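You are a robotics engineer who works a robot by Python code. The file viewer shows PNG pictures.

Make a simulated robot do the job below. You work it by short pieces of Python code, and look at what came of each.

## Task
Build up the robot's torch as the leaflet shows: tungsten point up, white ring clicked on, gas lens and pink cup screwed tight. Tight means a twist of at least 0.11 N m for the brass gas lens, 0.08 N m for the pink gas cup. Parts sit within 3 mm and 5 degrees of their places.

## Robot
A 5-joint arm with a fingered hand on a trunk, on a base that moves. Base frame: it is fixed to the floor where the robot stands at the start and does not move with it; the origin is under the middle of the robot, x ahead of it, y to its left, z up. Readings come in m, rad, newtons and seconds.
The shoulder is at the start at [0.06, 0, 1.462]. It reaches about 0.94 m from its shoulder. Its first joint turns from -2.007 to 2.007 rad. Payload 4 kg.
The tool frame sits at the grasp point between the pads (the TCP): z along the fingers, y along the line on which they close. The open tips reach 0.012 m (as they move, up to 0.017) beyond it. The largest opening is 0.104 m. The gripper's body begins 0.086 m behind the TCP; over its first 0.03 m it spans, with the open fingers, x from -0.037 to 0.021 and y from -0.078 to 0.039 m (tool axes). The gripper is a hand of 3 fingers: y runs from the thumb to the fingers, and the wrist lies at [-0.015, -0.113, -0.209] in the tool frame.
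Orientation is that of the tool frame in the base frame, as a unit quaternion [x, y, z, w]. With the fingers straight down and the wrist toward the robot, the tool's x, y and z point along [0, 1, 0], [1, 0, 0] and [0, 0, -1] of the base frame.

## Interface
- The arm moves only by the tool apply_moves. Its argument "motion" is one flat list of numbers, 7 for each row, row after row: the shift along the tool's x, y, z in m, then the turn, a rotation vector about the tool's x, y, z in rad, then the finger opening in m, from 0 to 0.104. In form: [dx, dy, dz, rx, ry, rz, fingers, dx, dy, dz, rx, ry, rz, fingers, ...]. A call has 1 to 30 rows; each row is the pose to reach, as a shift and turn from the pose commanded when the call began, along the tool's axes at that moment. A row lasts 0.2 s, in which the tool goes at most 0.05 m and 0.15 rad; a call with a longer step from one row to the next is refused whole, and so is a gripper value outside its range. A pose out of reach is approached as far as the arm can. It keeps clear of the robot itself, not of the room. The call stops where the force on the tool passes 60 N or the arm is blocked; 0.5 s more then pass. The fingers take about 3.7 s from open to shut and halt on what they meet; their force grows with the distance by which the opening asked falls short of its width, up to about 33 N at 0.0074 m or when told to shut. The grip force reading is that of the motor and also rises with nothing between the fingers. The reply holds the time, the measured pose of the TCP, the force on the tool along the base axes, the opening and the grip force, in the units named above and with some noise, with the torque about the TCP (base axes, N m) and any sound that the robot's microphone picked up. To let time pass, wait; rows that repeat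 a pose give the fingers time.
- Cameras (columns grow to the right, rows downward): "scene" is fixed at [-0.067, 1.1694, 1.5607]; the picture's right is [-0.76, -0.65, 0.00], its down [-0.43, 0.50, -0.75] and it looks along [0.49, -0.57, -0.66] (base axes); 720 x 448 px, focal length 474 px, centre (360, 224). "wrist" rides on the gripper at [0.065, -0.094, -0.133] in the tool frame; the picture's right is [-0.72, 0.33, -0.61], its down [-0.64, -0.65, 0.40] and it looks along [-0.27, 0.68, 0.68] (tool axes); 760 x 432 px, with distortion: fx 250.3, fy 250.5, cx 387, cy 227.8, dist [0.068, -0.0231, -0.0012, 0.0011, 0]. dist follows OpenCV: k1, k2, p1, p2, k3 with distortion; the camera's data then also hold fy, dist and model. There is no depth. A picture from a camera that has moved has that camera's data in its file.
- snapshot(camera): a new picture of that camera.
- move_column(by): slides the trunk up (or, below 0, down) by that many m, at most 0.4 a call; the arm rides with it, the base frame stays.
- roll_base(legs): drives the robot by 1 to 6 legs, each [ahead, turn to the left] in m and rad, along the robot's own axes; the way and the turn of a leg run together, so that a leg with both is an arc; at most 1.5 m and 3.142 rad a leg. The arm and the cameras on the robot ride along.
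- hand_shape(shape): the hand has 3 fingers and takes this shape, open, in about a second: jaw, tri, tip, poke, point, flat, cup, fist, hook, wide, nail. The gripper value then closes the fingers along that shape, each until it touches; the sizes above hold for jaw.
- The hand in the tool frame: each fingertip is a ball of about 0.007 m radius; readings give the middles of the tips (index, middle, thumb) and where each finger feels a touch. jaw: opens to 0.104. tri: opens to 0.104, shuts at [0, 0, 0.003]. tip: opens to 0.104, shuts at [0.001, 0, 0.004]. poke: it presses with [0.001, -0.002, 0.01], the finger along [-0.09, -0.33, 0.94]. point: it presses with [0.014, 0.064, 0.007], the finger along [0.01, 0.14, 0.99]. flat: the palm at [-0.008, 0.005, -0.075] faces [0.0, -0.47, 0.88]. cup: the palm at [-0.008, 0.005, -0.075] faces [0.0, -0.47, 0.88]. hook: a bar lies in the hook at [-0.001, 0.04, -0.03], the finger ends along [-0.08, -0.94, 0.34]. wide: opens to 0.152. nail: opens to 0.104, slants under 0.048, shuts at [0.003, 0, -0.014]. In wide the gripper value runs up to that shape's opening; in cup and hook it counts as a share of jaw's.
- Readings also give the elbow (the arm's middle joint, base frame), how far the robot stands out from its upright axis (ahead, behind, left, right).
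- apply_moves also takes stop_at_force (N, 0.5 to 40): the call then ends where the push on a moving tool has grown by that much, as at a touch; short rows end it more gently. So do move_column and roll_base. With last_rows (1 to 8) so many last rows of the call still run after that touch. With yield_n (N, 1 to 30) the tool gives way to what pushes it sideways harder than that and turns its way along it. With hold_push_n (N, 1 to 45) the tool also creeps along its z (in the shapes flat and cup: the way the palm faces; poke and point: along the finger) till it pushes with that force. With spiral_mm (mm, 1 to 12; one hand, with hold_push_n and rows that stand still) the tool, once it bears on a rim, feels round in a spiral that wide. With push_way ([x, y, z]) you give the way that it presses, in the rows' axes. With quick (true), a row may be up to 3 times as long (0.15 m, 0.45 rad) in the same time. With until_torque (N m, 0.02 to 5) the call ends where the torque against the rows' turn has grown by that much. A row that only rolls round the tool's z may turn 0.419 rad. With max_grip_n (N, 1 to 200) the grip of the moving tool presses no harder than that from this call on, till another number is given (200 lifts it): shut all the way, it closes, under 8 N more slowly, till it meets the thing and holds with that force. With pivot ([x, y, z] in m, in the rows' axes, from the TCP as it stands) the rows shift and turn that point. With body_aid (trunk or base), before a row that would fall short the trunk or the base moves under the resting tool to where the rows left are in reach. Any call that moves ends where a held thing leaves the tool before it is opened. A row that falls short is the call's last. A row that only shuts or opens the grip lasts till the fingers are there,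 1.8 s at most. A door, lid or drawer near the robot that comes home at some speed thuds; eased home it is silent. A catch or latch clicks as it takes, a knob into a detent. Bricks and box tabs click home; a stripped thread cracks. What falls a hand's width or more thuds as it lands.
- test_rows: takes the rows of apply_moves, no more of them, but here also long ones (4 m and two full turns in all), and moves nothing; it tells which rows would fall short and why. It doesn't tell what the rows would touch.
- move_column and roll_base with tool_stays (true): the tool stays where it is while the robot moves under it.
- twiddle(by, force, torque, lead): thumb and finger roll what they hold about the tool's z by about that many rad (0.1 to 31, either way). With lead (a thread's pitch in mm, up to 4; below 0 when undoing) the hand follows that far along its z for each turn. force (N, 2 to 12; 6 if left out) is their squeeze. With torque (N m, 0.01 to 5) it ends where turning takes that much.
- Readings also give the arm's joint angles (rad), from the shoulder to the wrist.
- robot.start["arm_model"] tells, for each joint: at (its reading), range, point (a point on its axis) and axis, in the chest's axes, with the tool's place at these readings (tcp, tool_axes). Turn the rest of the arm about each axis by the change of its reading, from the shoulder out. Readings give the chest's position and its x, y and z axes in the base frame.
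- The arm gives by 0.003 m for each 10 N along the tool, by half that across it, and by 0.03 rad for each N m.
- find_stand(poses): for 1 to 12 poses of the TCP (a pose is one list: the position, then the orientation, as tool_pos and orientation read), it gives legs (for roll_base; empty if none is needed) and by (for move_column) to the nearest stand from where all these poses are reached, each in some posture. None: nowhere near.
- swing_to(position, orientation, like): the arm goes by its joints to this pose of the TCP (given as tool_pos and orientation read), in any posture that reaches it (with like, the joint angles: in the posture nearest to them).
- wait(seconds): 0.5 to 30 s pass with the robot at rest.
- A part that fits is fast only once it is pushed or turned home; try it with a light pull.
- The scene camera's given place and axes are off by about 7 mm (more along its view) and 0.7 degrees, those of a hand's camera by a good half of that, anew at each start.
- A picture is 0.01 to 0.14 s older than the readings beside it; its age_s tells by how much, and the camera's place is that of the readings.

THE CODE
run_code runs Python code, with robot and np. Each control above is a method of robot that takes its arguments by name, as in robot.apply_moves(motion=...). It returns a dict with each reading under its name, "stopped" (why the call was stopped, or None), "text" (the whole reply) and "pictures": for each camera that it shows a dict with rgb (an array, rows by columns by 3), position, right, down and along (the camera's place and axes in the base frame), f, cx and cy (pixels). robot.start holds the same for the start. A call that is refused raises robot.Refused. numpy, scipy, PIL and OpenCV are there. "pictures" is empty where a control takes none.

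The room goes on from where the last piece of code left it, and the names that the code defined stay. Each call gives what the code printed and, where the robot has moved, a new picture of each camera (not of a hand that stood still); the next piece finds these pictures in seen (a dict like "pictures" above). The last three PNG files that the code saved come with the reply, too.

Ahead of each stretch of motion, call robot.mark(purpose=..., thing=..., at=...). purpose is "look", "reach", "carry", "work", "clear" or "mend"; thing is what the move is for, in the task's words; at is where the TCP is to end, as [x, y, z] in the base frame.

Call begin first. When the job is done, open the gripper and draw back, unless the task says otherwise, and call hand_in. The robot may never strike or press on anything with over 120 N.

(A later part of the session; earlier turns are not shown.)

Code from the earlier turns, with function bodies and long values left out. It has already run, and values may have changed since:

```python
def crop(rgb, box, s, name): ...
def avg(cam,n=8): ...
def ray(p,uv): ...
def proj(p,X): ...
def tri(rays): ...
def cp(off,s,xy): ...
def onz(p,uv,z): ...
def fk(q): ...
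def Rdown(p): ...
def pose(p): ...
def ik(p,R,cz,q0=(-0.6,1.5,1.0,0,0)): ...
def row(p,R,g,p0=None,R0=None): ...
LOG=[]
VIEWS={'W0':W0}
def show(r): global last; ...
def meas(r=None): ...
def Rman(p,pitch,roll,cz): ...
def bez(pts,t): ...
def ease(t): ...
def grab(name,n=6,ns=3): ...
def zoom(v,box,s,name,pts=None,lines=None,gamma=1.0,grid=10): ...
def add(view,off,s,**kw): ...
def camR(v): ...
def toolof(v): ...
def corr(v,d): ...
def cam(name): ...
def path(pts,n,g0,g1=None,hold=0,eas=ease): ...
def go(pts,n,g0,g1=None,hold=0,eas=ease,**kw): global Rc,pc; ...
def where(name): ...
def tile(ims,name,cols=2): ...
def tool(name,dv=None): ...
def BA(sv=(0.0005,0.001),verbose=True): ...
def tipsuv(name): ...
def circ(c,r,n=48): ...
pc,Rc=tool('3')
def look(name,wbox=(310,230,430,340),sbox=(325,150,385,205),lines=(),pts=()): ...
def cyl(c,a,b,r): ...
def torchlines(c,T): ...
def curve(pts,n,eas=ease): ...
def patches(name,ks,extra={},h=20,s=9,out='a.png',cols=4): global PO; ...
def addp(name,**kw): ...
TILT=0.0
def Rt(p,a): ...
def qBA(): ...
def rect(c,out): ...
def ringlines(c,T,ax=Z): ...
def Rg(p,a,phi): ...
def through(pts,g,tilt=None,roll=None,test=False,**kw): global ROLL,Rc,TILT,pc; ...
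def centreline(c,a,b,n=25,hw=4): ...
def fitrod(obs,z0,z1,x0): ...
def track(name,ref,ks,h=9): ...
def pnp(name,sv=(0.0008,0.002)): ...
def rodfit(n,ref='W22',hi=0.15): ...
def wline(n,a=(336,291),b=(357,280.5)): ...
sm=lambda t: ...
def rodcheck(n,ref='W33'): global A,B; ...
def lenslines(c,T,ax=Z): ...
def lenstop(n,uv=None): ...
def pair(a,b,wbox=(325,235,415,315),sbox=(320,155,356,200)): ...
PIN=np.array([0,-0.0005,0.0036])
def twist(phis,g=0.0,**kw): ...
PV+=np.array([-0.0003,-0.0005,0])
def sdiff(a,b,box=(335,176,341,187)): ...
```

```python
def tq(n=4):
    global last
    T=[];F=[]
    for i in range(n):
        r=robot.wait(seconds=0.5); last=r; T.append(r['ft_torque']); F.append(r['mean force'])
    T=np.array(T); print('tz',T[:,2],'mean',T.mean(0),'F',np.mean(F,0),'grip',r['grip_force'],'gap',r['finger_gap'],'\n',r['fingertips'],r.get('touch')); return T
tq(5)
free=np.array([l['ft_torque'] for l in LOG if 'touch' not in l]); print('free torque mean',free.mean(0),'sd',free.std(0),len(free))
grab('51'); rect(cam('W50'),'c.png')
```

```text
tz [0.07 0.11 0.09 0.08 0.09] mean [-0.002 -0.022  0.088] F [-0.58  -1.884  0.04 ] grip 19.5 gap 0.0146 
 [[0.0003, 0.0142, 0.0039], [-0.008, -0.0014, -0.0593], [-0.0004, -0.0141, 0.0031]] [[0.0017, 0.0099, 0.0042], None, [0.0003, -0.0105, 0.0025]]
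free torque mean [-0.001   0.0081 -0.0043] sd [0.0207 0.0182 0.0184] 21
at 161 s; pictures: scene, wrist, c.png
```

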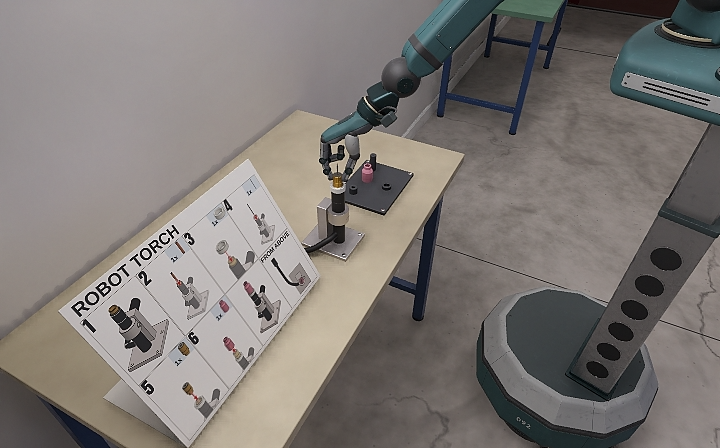

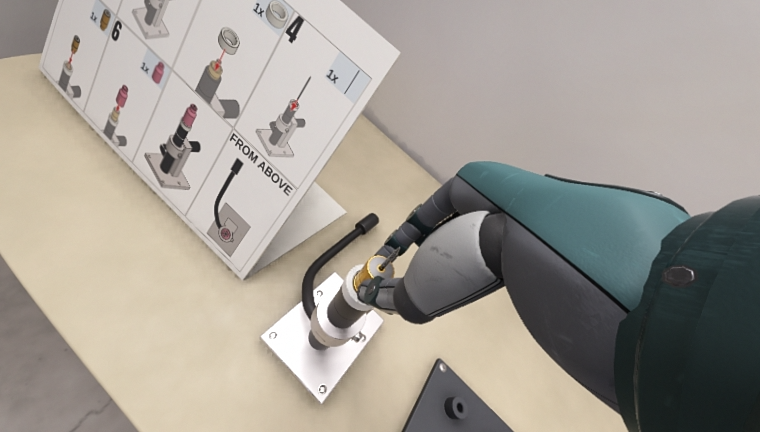

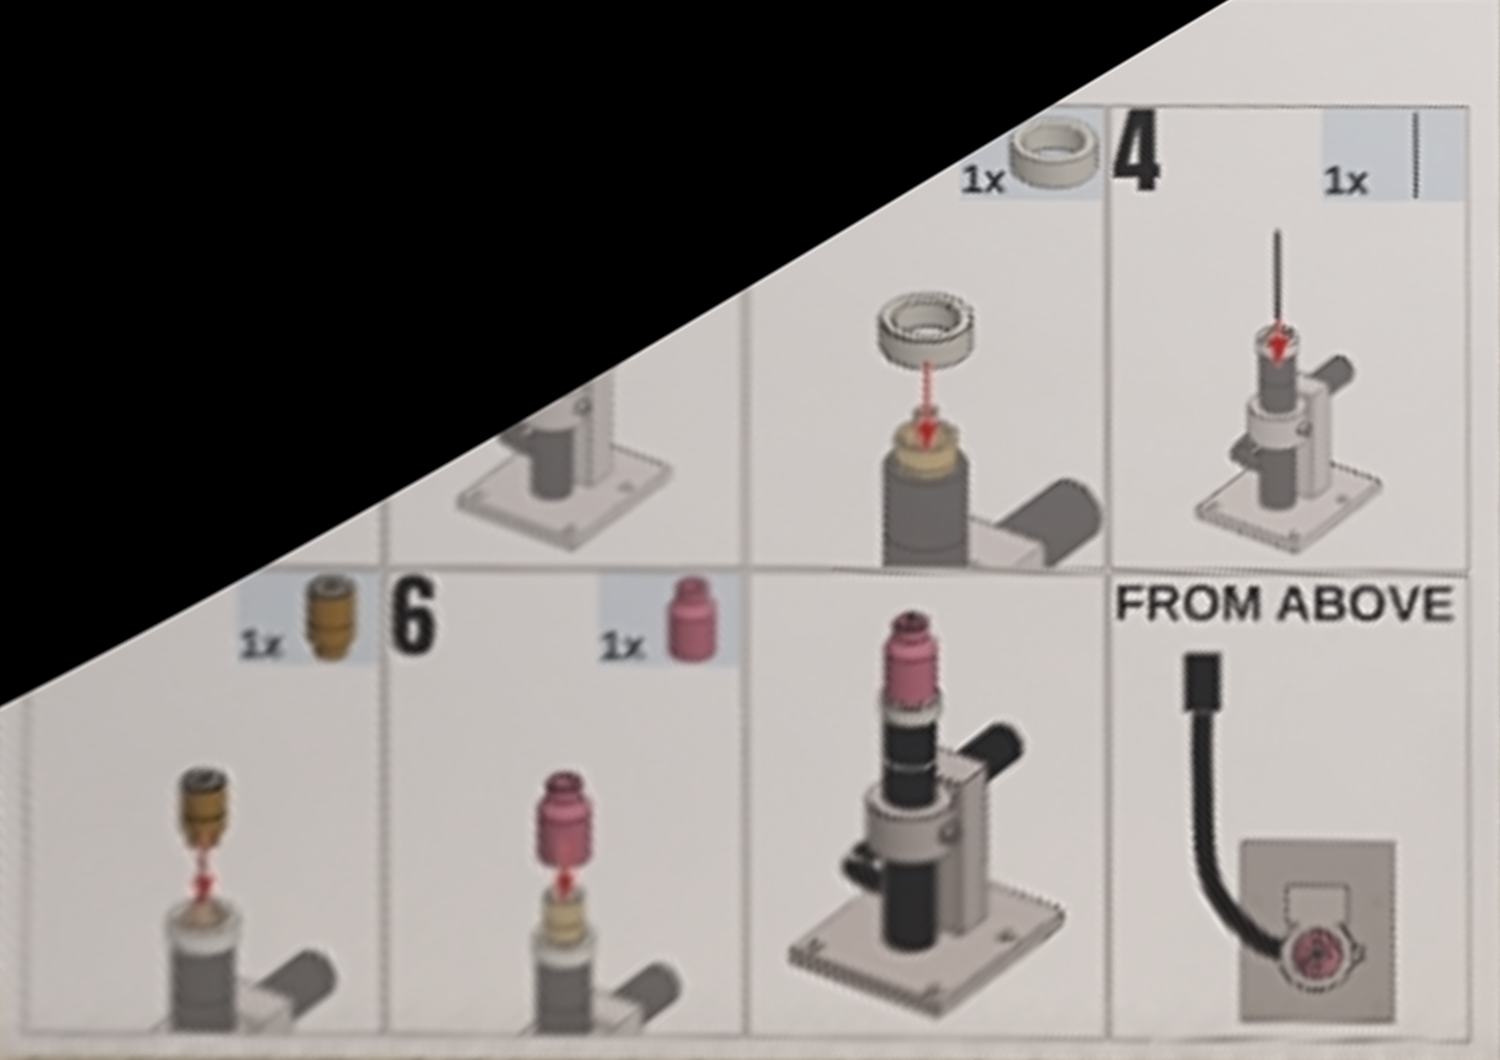

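```python
r=twist([0.43]*6,max_grip_n=33)
r=twist([0.46,0.49,0.52,0.55,0.58,0.58])
tq(5)
grab('52'); pair('51','52'); print(sdiff('50','51'),sdiff('51','52'))
```

```text
time_s: 161.8
tool_pos: [0.5064, 0.5688, 0.9745]
orientation: [0.493, 0.86, 0.065, -0.117]
wrist_force: [-0.3, -1.7, 0.0]
mean force: [-0.28, -1.98, -0.03]
ft_torque: [0.03, -0.01, 0.1]
finger_gap: 0.0124
grip_force: 32.5
shape: tip
fingertips: [[-0.0005, 0.0138, 0.0037], [-0.008, -0.0014, -0.0593], [-0.0004, -0.0141, 0.0031]]
touch: [[0.0002, 0.011, 0.0039], -, [-0.0003, -0.0094, 0.0033]]
joint angles: [-0.867, 1.218, 0.0, 1.204, 0.0, 0.03, 0.428]
joints allow a turn about the tool's z of: [0.0, 0.0]
robot x, y, heading: [0.0002, -0.0021, 0.003]
chest position: [0.0003, -0.0008, 1.3328] 
stopped: None 

time_s: 163.1
tool_pos: [0.506, 0.5695, 0.9744]
orientation: [0.539, 0.822, 0.098, -0.155]
wrist_force: [-1.8, -3.6, 0.2]
ft_torque: [0.01, -0.03, 0.14]
finger_gap: 0.0121
grip_force: 33.0
shape: tip
fingertips: [[0.0004, 0.014, 0.0046], [-0.008, -0.0014, -0.0593], [-0.0009, -0.0137, 0.0023]]
touch: [[0.0006, 0.0106, 0.004], -, [-0.0011, -0.0092, 0.0018]]
joint angles: [-0.862, 1.21, 0.0, 1.257, 0.0, -0.051, 0.576]
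joints allow a turn about the tool's z of: [0.0, 0.0]
robot x, y, heading: [0.0002, -0.0021, 0.003]
chest position: [0.0006, -0.0007, 1.3328] 
stopped: None 

tz [0.13 0.15 0.17 0.15 0.16] mean [-0.032 -0.014  0.152] F [-1.974 -2.676  0.182] grip 33.2 gap 0.012 
 [[0.0004, 0.014, 0.0046], [-0.008, -0.0014, -0.0593], [-0.0002, -0.0139, 0.0036]] [[-0.0003, 0.0113, 0.0038], None, [-0.0012, -0.0093, 0.0035]]
2.15 13.07
at 166 s; pictures: scene, wrist, a.png, b.png
```

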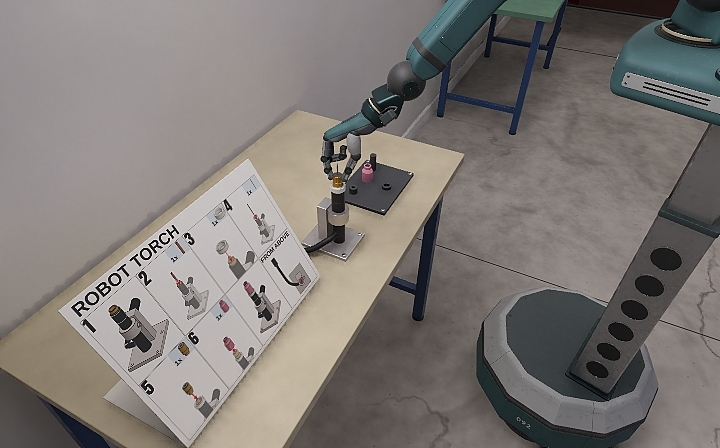

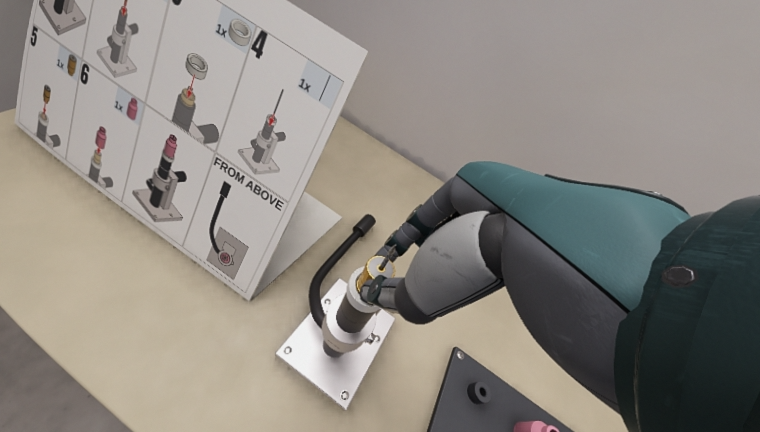

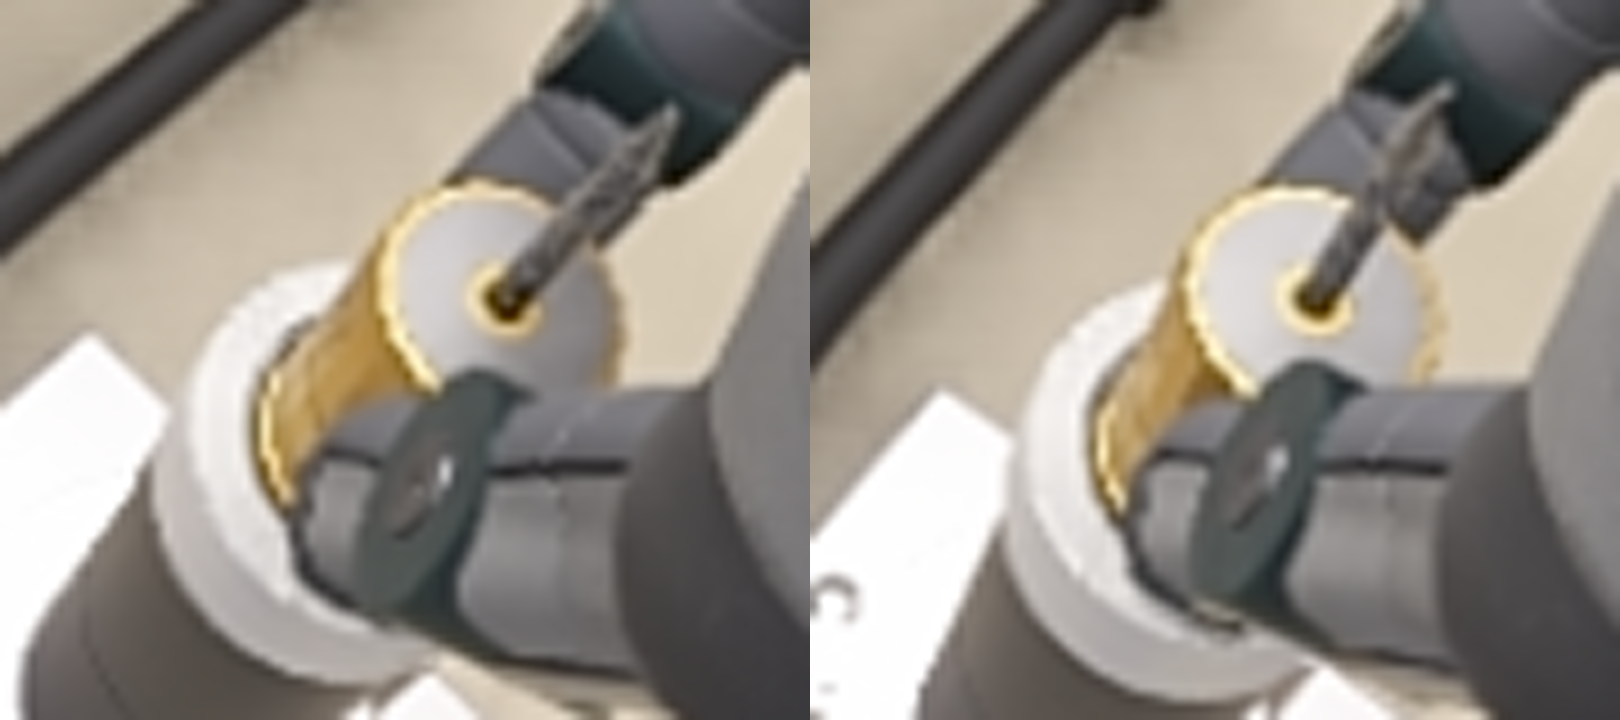

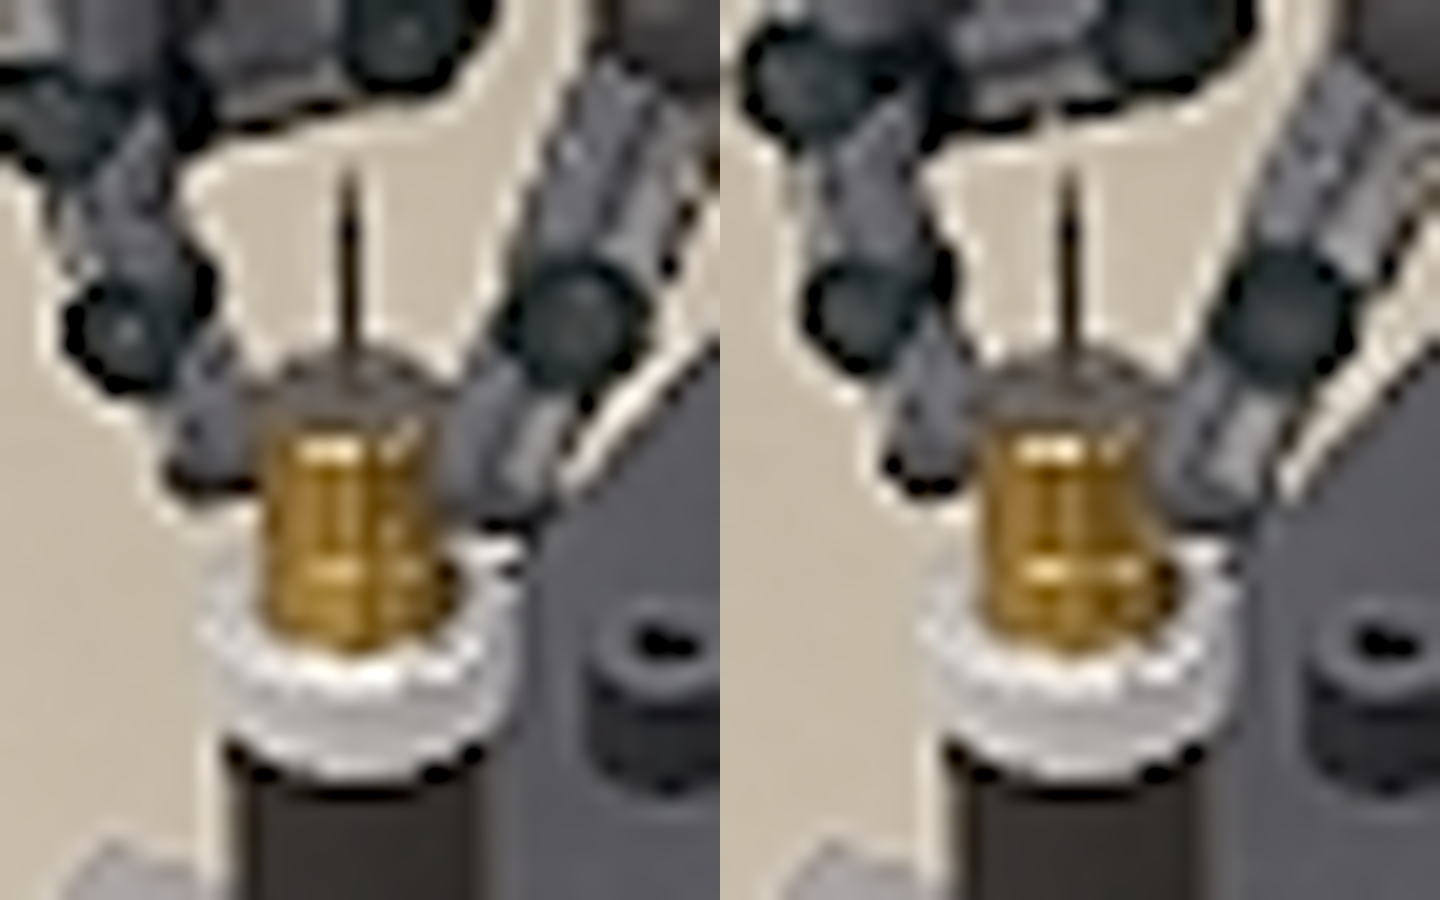

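```python
import inspect
robot.mark(purpose="clear",thing="gas lens",at=[0.507,0.568,1.04])
p0=pc.copy()
pts=[p0,p0+[0,0,0.003],p0+[0,0,0.012],p0+[0,0,0.026],p0+[0,0,0.044],p0+[0,0,0.062]]
r=through(pts,[0.04,0.042,0.044,0.044,0.044,0.044],roll=[0.58,0.58,0.57,0.55,0.52,0.47],max_grip_n=8)
grab('53'); look('53',(310,235,430,345),(315,140,360,205))
```

```text
time_s: 168.2
tool_pos: [0.5064, 0.5693, 1.0374]
orientation: [0.507, 0.849, 0.074, -0.128]
wrist_force: [-0.9, 0.2, 1.1]
ft_torque: [0.03, -0.03, 0.0]
finger_gap: 0.043
grip_force: 0.1
shape: tip
fingertips: [[-0.0002, 0.0295, 0.0041], [-0.0088, -0.0048, -0.0464], [-0.0002, -0.03, 0.0028]]
joint angles: [-0.864, 1.075, 0.0, 1.297, 0.0, 0.072, 0.471]
joints allow a turn about the tool's z of: [0.0, 0.0]
robot x, y, heading: [0.0002, -0.0021, 0.003]
chest position: [0.0004, -0.0005, 1.3328] 
stopped: None
at 168 s; pictures: scene, wrist, a.png, b.png
```

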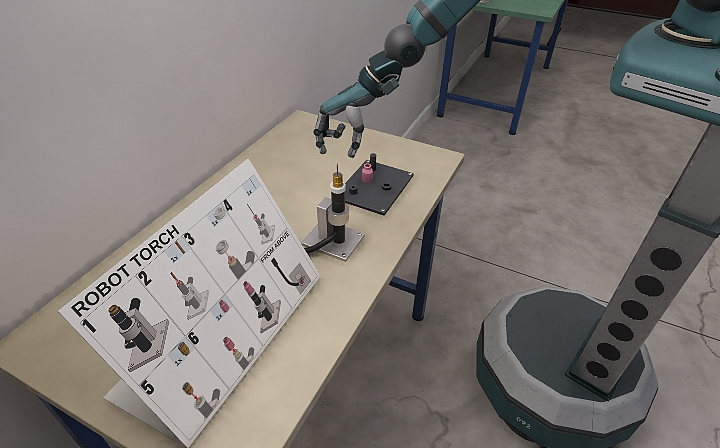

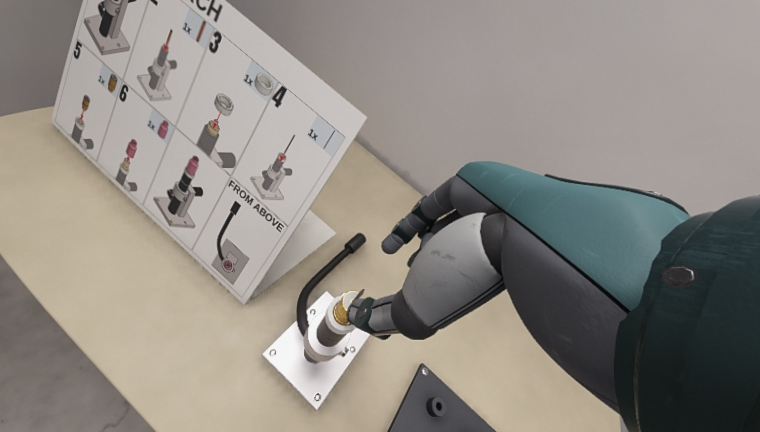

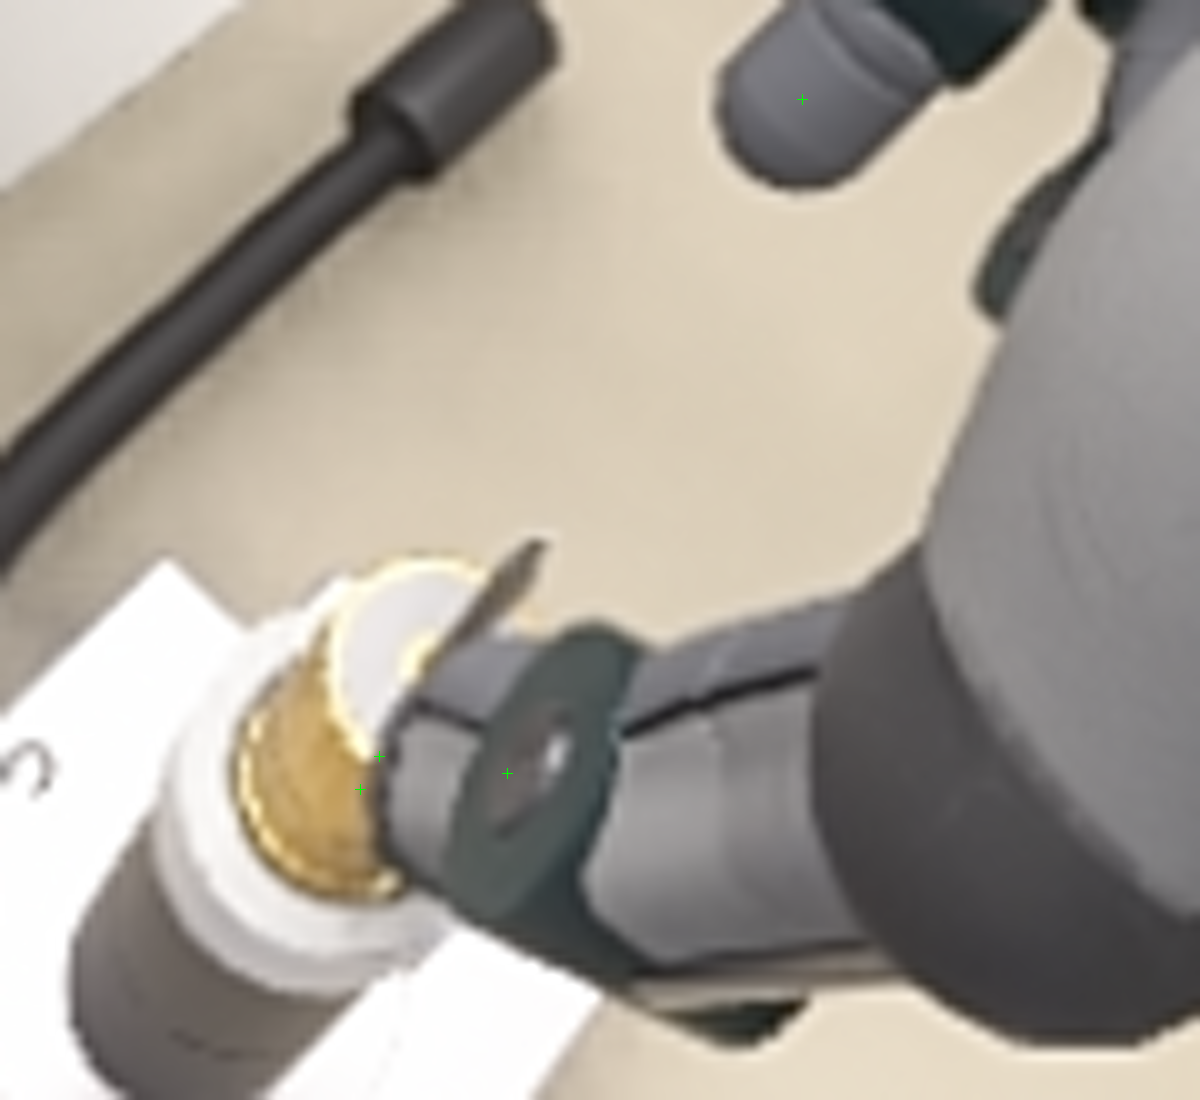

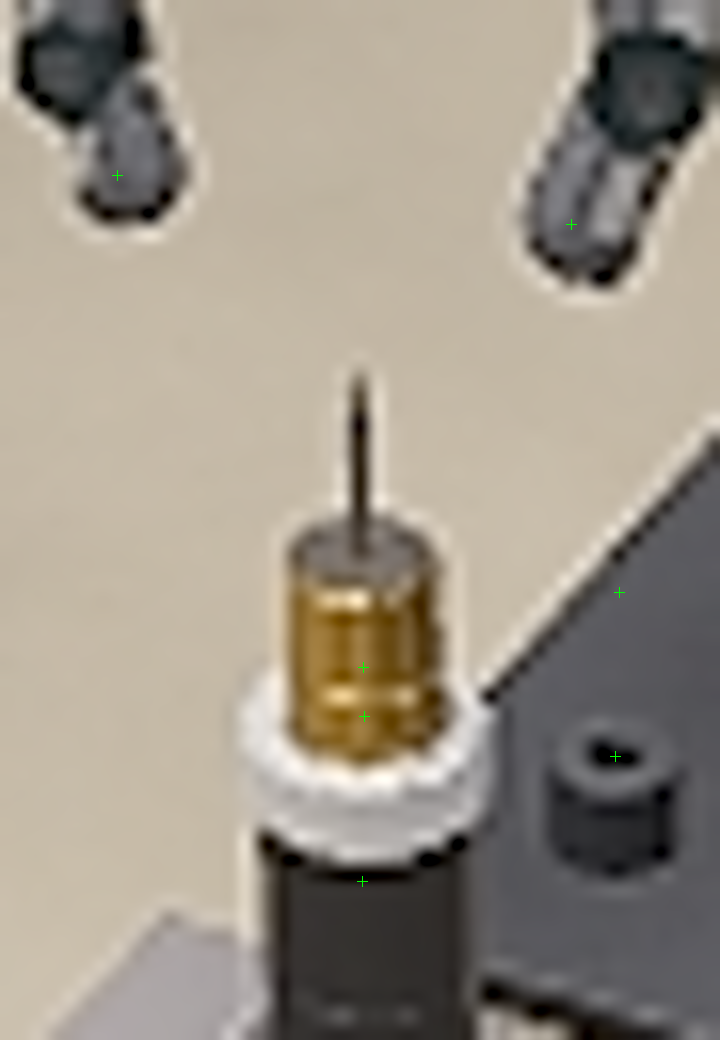

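```python
print([k for k in VIEWS if k[0]=='S'])
tile([zoom(VIEWS['S'+k],(350,148,386,188),20,None,gamma=0.8) for k in ('38','53')],'b.png',2)
CUP=np.array([0.612,0.3396,0.838])
tgt=np.array([CUP[0],CUP[1]-0.001,0.872])
pts=curve([pc,pc+[0.03,-0.08,0.015],tgt+[0,0,0.14],tgt],12)
print(np.round(pts,4)); print(np.linalg.norm(np.diff(np.r_[[pc],pts],axis=0),axis=1))
through(pts,0.046,roll=[0.47*(1-sm(min(1,(i+1)/9))) for i in range(12)],test=True)
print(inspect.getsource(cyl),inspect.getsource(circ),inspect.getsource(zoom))
```

```text
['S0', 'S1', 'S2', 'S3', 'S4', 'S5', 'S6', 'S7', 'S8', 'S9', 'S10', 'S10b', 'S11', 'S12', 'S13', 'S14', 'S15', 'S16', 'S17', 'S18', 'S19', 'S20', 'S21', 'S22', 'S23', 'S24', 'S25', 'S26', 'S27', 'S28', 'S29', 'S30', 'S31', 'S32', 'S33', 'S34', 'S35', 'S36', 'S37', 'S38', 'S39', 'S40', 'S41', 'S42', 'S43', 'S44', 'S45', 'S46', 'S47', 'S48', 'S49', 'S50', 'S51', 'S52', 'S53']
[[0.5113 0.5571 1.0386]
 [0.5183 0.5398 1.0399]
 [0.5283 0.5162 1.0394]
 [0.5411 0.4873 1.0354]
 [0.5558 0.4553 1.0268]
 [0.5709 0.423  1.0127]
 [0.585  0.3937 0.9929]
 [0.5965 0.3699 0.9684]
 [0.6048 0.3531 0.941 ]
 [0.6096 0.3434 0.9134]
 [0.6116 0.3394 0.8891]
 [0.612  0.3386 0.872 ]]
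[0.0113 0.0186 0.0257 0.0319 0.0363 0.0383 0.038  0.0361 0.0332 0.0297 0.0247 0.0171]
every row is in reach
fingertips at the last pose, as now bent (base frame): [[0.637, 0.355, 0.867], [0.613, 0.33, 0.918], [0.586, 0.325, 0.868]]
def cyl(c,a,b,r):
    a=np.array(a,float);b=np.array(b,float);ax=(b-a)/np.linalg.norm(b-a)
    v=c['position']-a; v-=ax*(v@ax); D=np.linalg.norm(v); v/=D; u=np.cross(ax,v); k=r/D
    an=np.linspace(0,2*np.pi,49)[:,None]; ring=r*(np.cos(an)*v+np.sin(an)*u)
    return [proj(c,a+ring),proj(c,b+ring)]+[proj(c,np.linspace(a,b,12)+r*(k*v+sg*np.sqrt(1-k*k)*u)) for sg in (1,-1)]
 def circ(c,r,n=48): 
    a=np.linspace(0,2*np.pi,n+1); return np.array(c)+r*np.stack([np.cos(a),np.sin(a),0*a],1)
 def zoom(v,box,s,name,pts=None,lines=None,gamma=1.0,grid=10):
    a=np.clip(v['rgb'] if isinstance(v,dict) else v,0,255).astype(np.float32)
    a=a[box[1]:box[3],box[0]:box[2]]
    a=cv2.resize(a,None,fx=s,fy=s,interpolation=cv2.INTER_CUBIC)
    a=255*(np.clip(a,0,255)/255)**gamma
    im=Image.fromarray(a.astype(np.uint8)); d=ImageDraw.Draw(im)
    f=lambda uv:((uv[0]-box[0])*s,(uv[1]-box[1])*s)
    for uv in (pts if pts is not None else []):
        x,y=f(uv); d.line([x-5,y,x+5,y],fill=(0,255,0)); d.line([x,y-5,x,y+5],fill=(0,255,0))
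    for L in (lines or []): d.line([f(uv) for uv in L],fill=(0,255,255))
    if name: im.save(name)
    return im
at 168 s; pictures: scene, wrist, b.png
```

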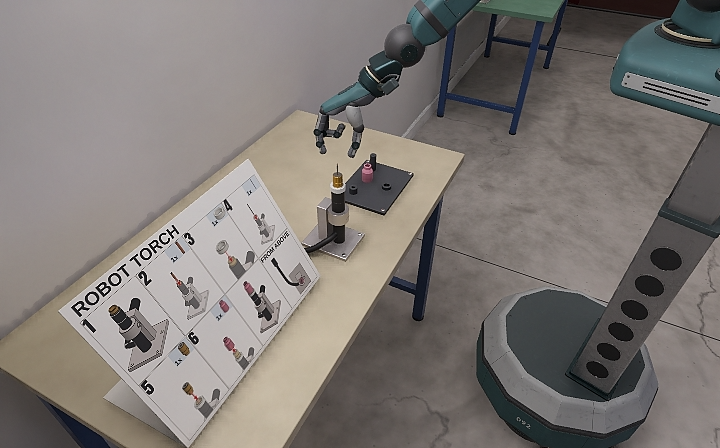

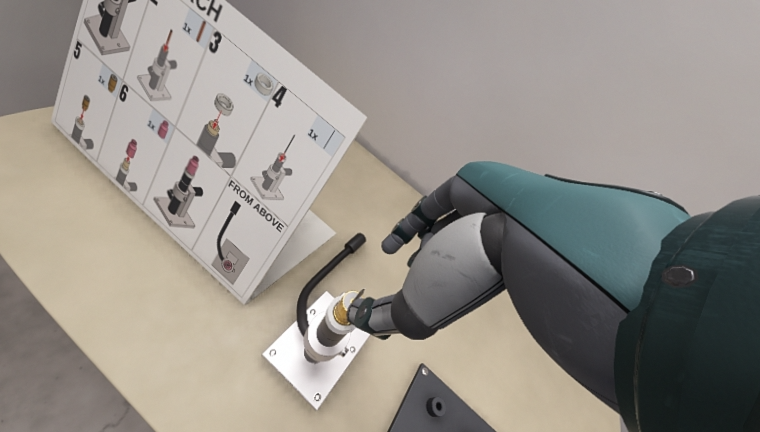

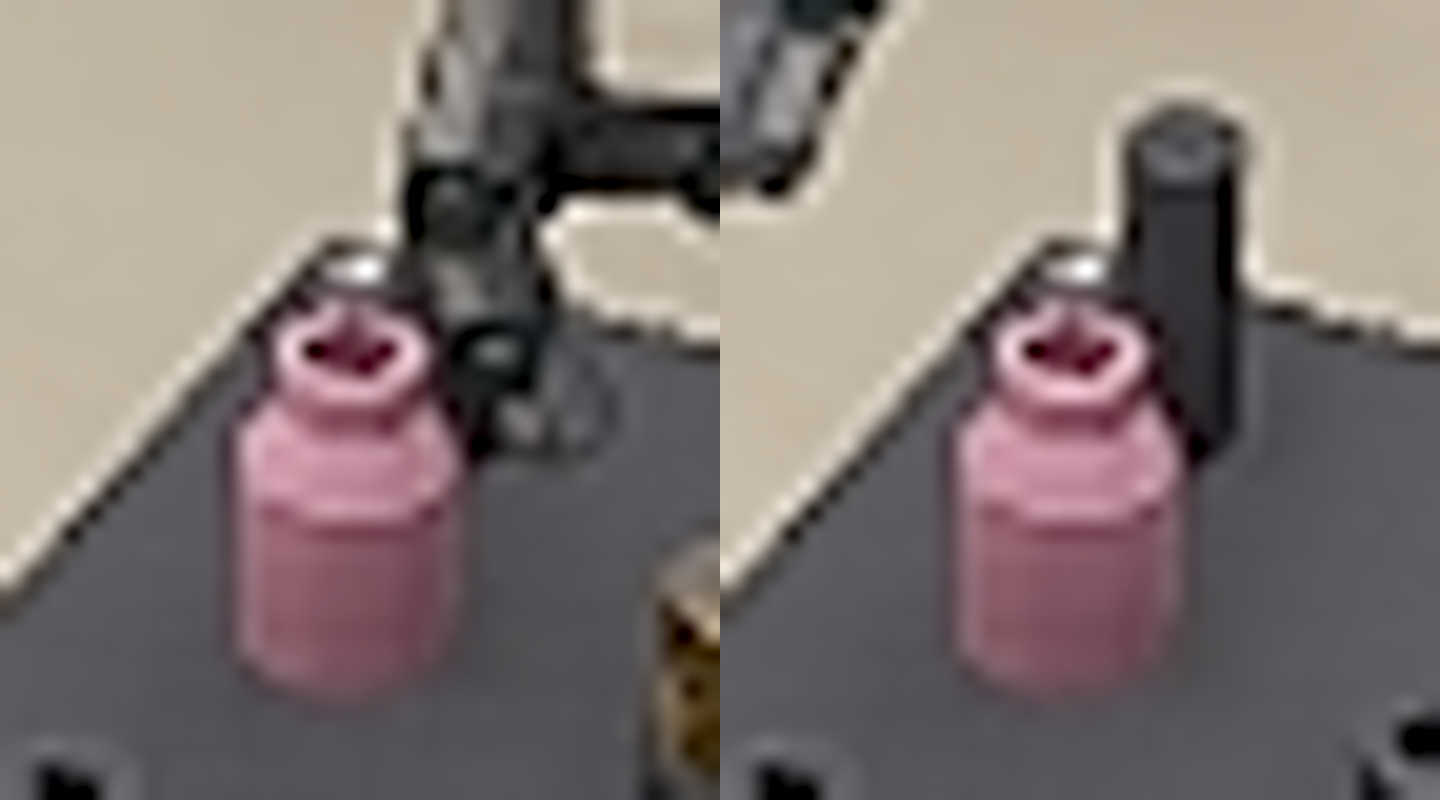

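```python
robot.mark(purpose="reach",thing="pink gas cup",at=[0.612,0.3396,0.820])
pts=pts+[tgt-[0,0,0.009],tgt-[0,0,0.012]]
r=through(pts,0.048,roll=[0.47*(1-sm(min(1,(i+1)/9))) for i in range(14)])
grab('54'); print(track('W54','W38',['sNL','sFL','chold','tNR','tFR','cup','sFR','sNR','whold'])); pnp('W54'); where('54'); print(tool('54'))
def cuplines(c,top):
    top=np.array(top); return cyl(c,top-[0,0,0.047],top-[0,0,0.016],0.0145)+cyl(c,top-[0,0,0.009],top,0.00975)
cw,cs=cam('W54'),cam('S54')
zoom(cw,(310,225,430,335),10,'a.png',lines=cuplines(cw,CUP),pts=tipsuv('W54'),gamma=0.8)
zoom(cs,(345,140,392,190),18,'b.png',lines=cuplines(cs,CUP),pts=tipsuv('S54'),gamma=0.8)
```

```text
time_s: 171.3
tool_pos: [0.6131, 0.3393, 0.8572]
orientation: [0.498, 0.867, -0.001, -0.001]
wrist_force: [0.0, -0.3, 0.5]
ft_torque: [-0.01, 0.01, -0.01]
finger_gap: 0.0467
grip_force: 0.1
shape: tip
fingertips: [[0.0003, 0.0308, 0.0047], [-0.0088, -0.0048, -0.0464], [-0.0002, -0.0325, 0.0027]]
joint angles: [-0.529, 1.363, 0.0, 1.302, 0.0, -0.166, 0.0]
joints allow a turn about the tool's z of: [0.0, 0.0]
robot x, y, heading: [0.0002, -0.0021, 0.003]
chest position: [0.0005, -0.0006, 1.3328] 
stopped: None 

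['sNL', 'sFL', 'chold']
pnp ['sNL', 'sFL', 'chold'] [-0.0002  0.0005 -0.0003  0.     -0.0006 -0.0001] res px 0.30667421662016636
tool by camera [0.6127 0.3402 0.8587] - commanded [ 0.0007  0.0016 -0.0013] tilt [ 0.0024 -0.001   0.0005]
(array([0.6122, 0.3399, 0.8585]), array([[-0.5031,  0.8642, -0.0021],
       [ 0.8642,  0.5031, -0.0019],
       [-0.0006, -0.0028, -1.    ]]))
at 171 s; pictures: scene, wrist, a.png, b.png
```

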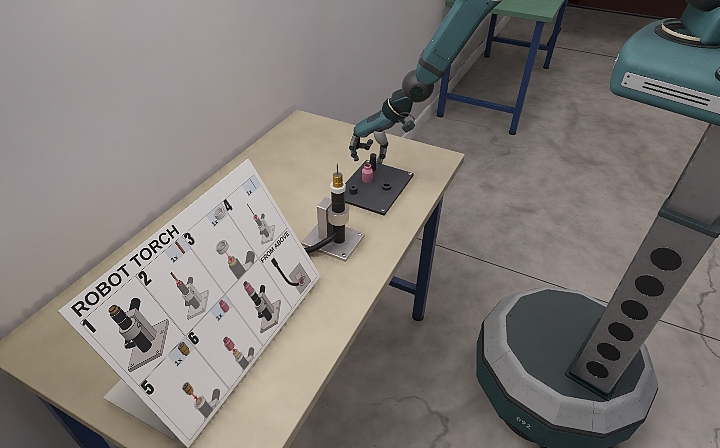

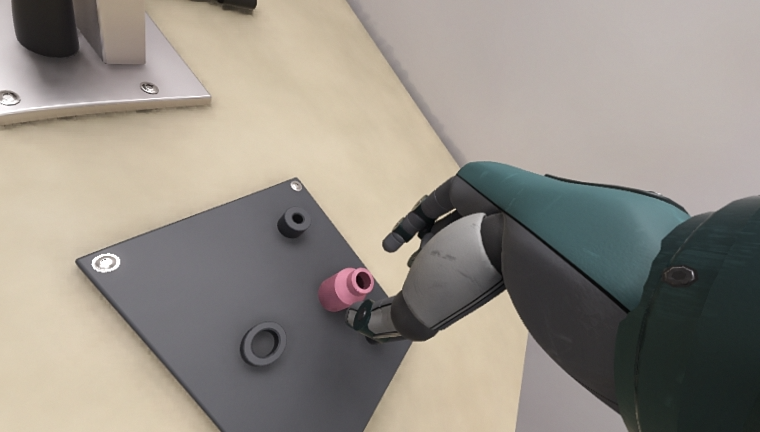

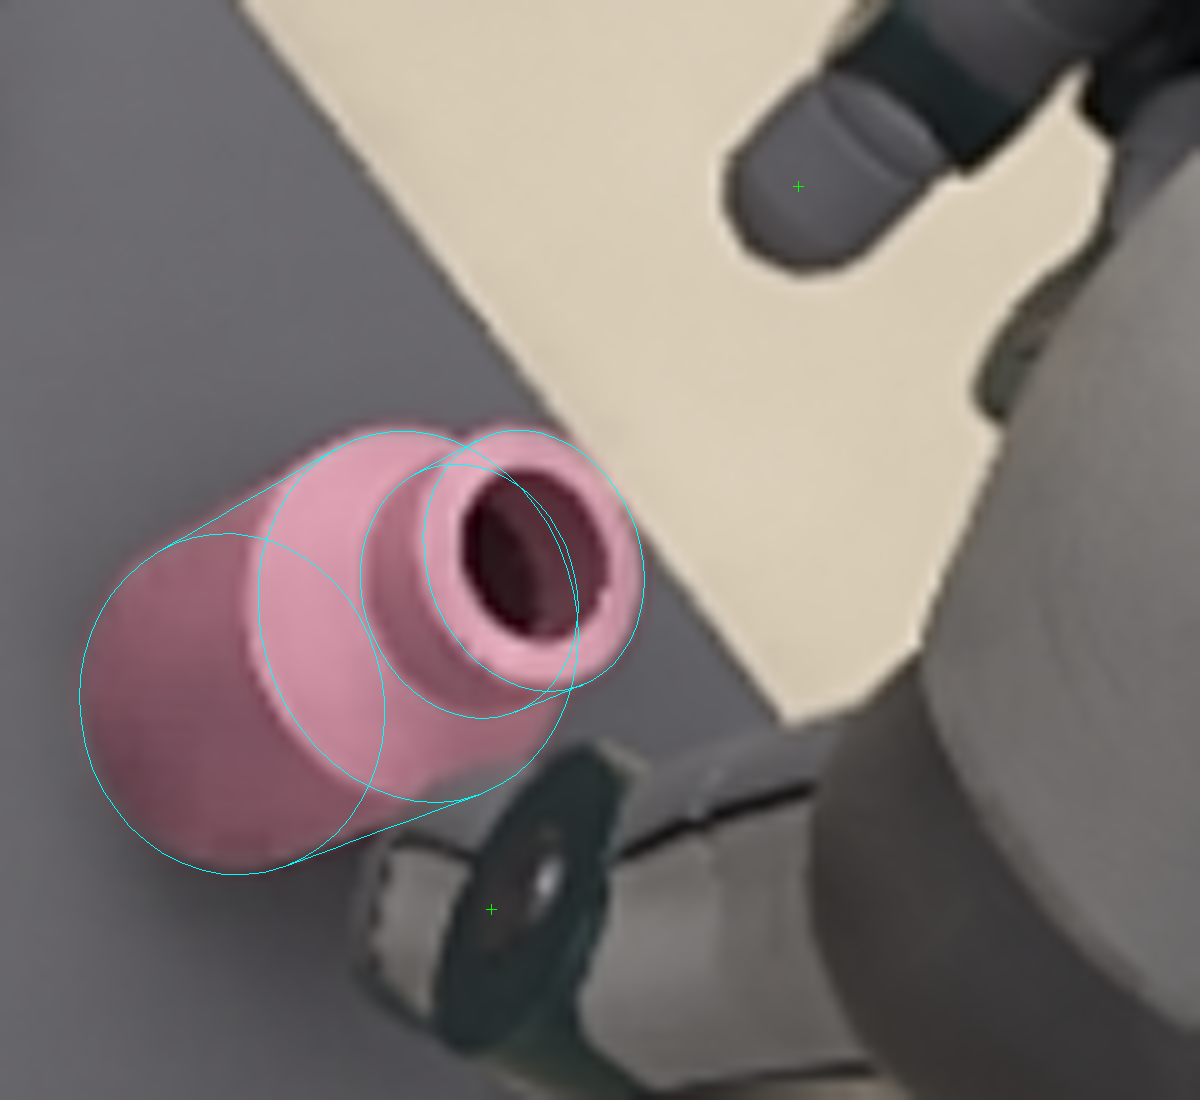

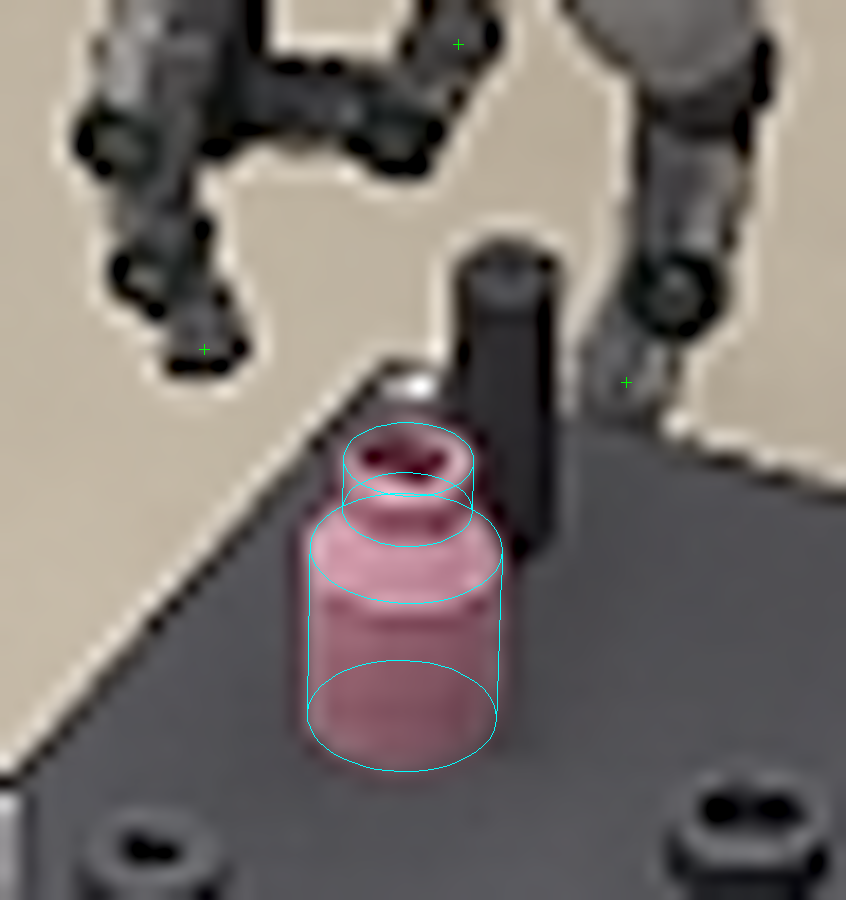

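```python
g=np.array([pc[0]+0.0005,pc[1],0.819])
pts=curve([pc,g],5,eas=sm)
r=through(pts,[0.048,0.046,0.042,0.039,0.038])
r=through([g,g,g],0.0,max_grip_n=7)
grab('55'); print(track('W55','W38',['sNL','sFL','chold','tNR','tFR','sFR','sNR','whold'])); pnp('W55'); where('55'); print(tool('55'))
cw,cs=cam('W55'),cam('S55')
zoom(cw,(325,215,445,335),10,'a.png',lines=cuplines(cw,CUP),pts=tipsuv('W55'),gamma=0.8)
zoom(cs,(345,140,392,190),18,'b.png',lines=cuplines(cs,CUP),pts=tipsuv('S55'),gamma=0.8)
```

```text
time_s: 172.8
tool_pos: [0.6118, 0.3409, 0.8179]
orientation: [0.498, 0.867, -0.001, -0.002]
wrist_force: [-0.6, 0.2, -0.4]
ft_torque: [-0.04, 0.02, 0.01]
finger_gap: 0.0381
grip_force: 0.1
shape: tip
fingertips: [[0.0003, 0.0259, 0.0042], [-0.0088, -0.0048, -0.0464], [0.0003, -0.0268, 0.0032]]
joint angles: [-0.529, 1.482, 0.0, 1.185, 0.0, -0.166, 0.002]
joints allow a turn about the tool's z of: [0.0, 0.0]
robot x, y, heading: [0.0002, -0.0021, 0.003]
chest position: [0.0005, -0.0007, 1.3328] 
stopped: None 

time_s: 174.4
tool_pos: [0.6119, 0.3409, 0.818]
orientation: [0.498, 0.867, -0.001, -0.001]
wrist_force: [0.2, -0.9, -0.3]
mean force: [-0.19, 0.01, 0.21]
ft_torque: [-0.01, 0.02, -0.02]
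finger_gap: 0.0237
grip_force: 6.5
shape: tip
fingertips: [[0.0003, 0.0197, 0.0039], [-0.0093, -0.0042, -0.054], [0.0004, -0.0185, 0.0037]]
touch: [[0.0005, 0.0155, 0.0043], -, [-0.0014, -0.0134, 0.0034]]
joint angles: [-0.529, 1.48, 0.0, 1.185, 0.0, -0.166, 0.002]
joints allow a turn about the tool's z of: [0.0, 0.0]
robot x, y, heading: [0.0002, -0.0021, 0.003]
chest position: [0.0005, -0.0006, 1.3328] 
stopped: None 

['sFL', 'chold', 'tFR']
pnp ['sFL', 'chold', 'tFR'] [-0.0007 -0.0005 -0.0003  0.0012 -0.0009  0.0021] res px 0.3636801779633174
tool by camera [0.613  0.34   0.8192] - commanded [0.0005 0.0014 0.0002] tilt [ 0.0026 -0.0005 -0.0022]
(array([0.6123, 0.341 , 0.8191]), array([[-0.5045,  0.8634, -0.0026],
       [ 0.8634,  0.5045,  0.0007],
       [ 0.0019, -0.0019, -1.    ]]))
at 174 s; pictures: scene, wrist, a.png, b.png
```

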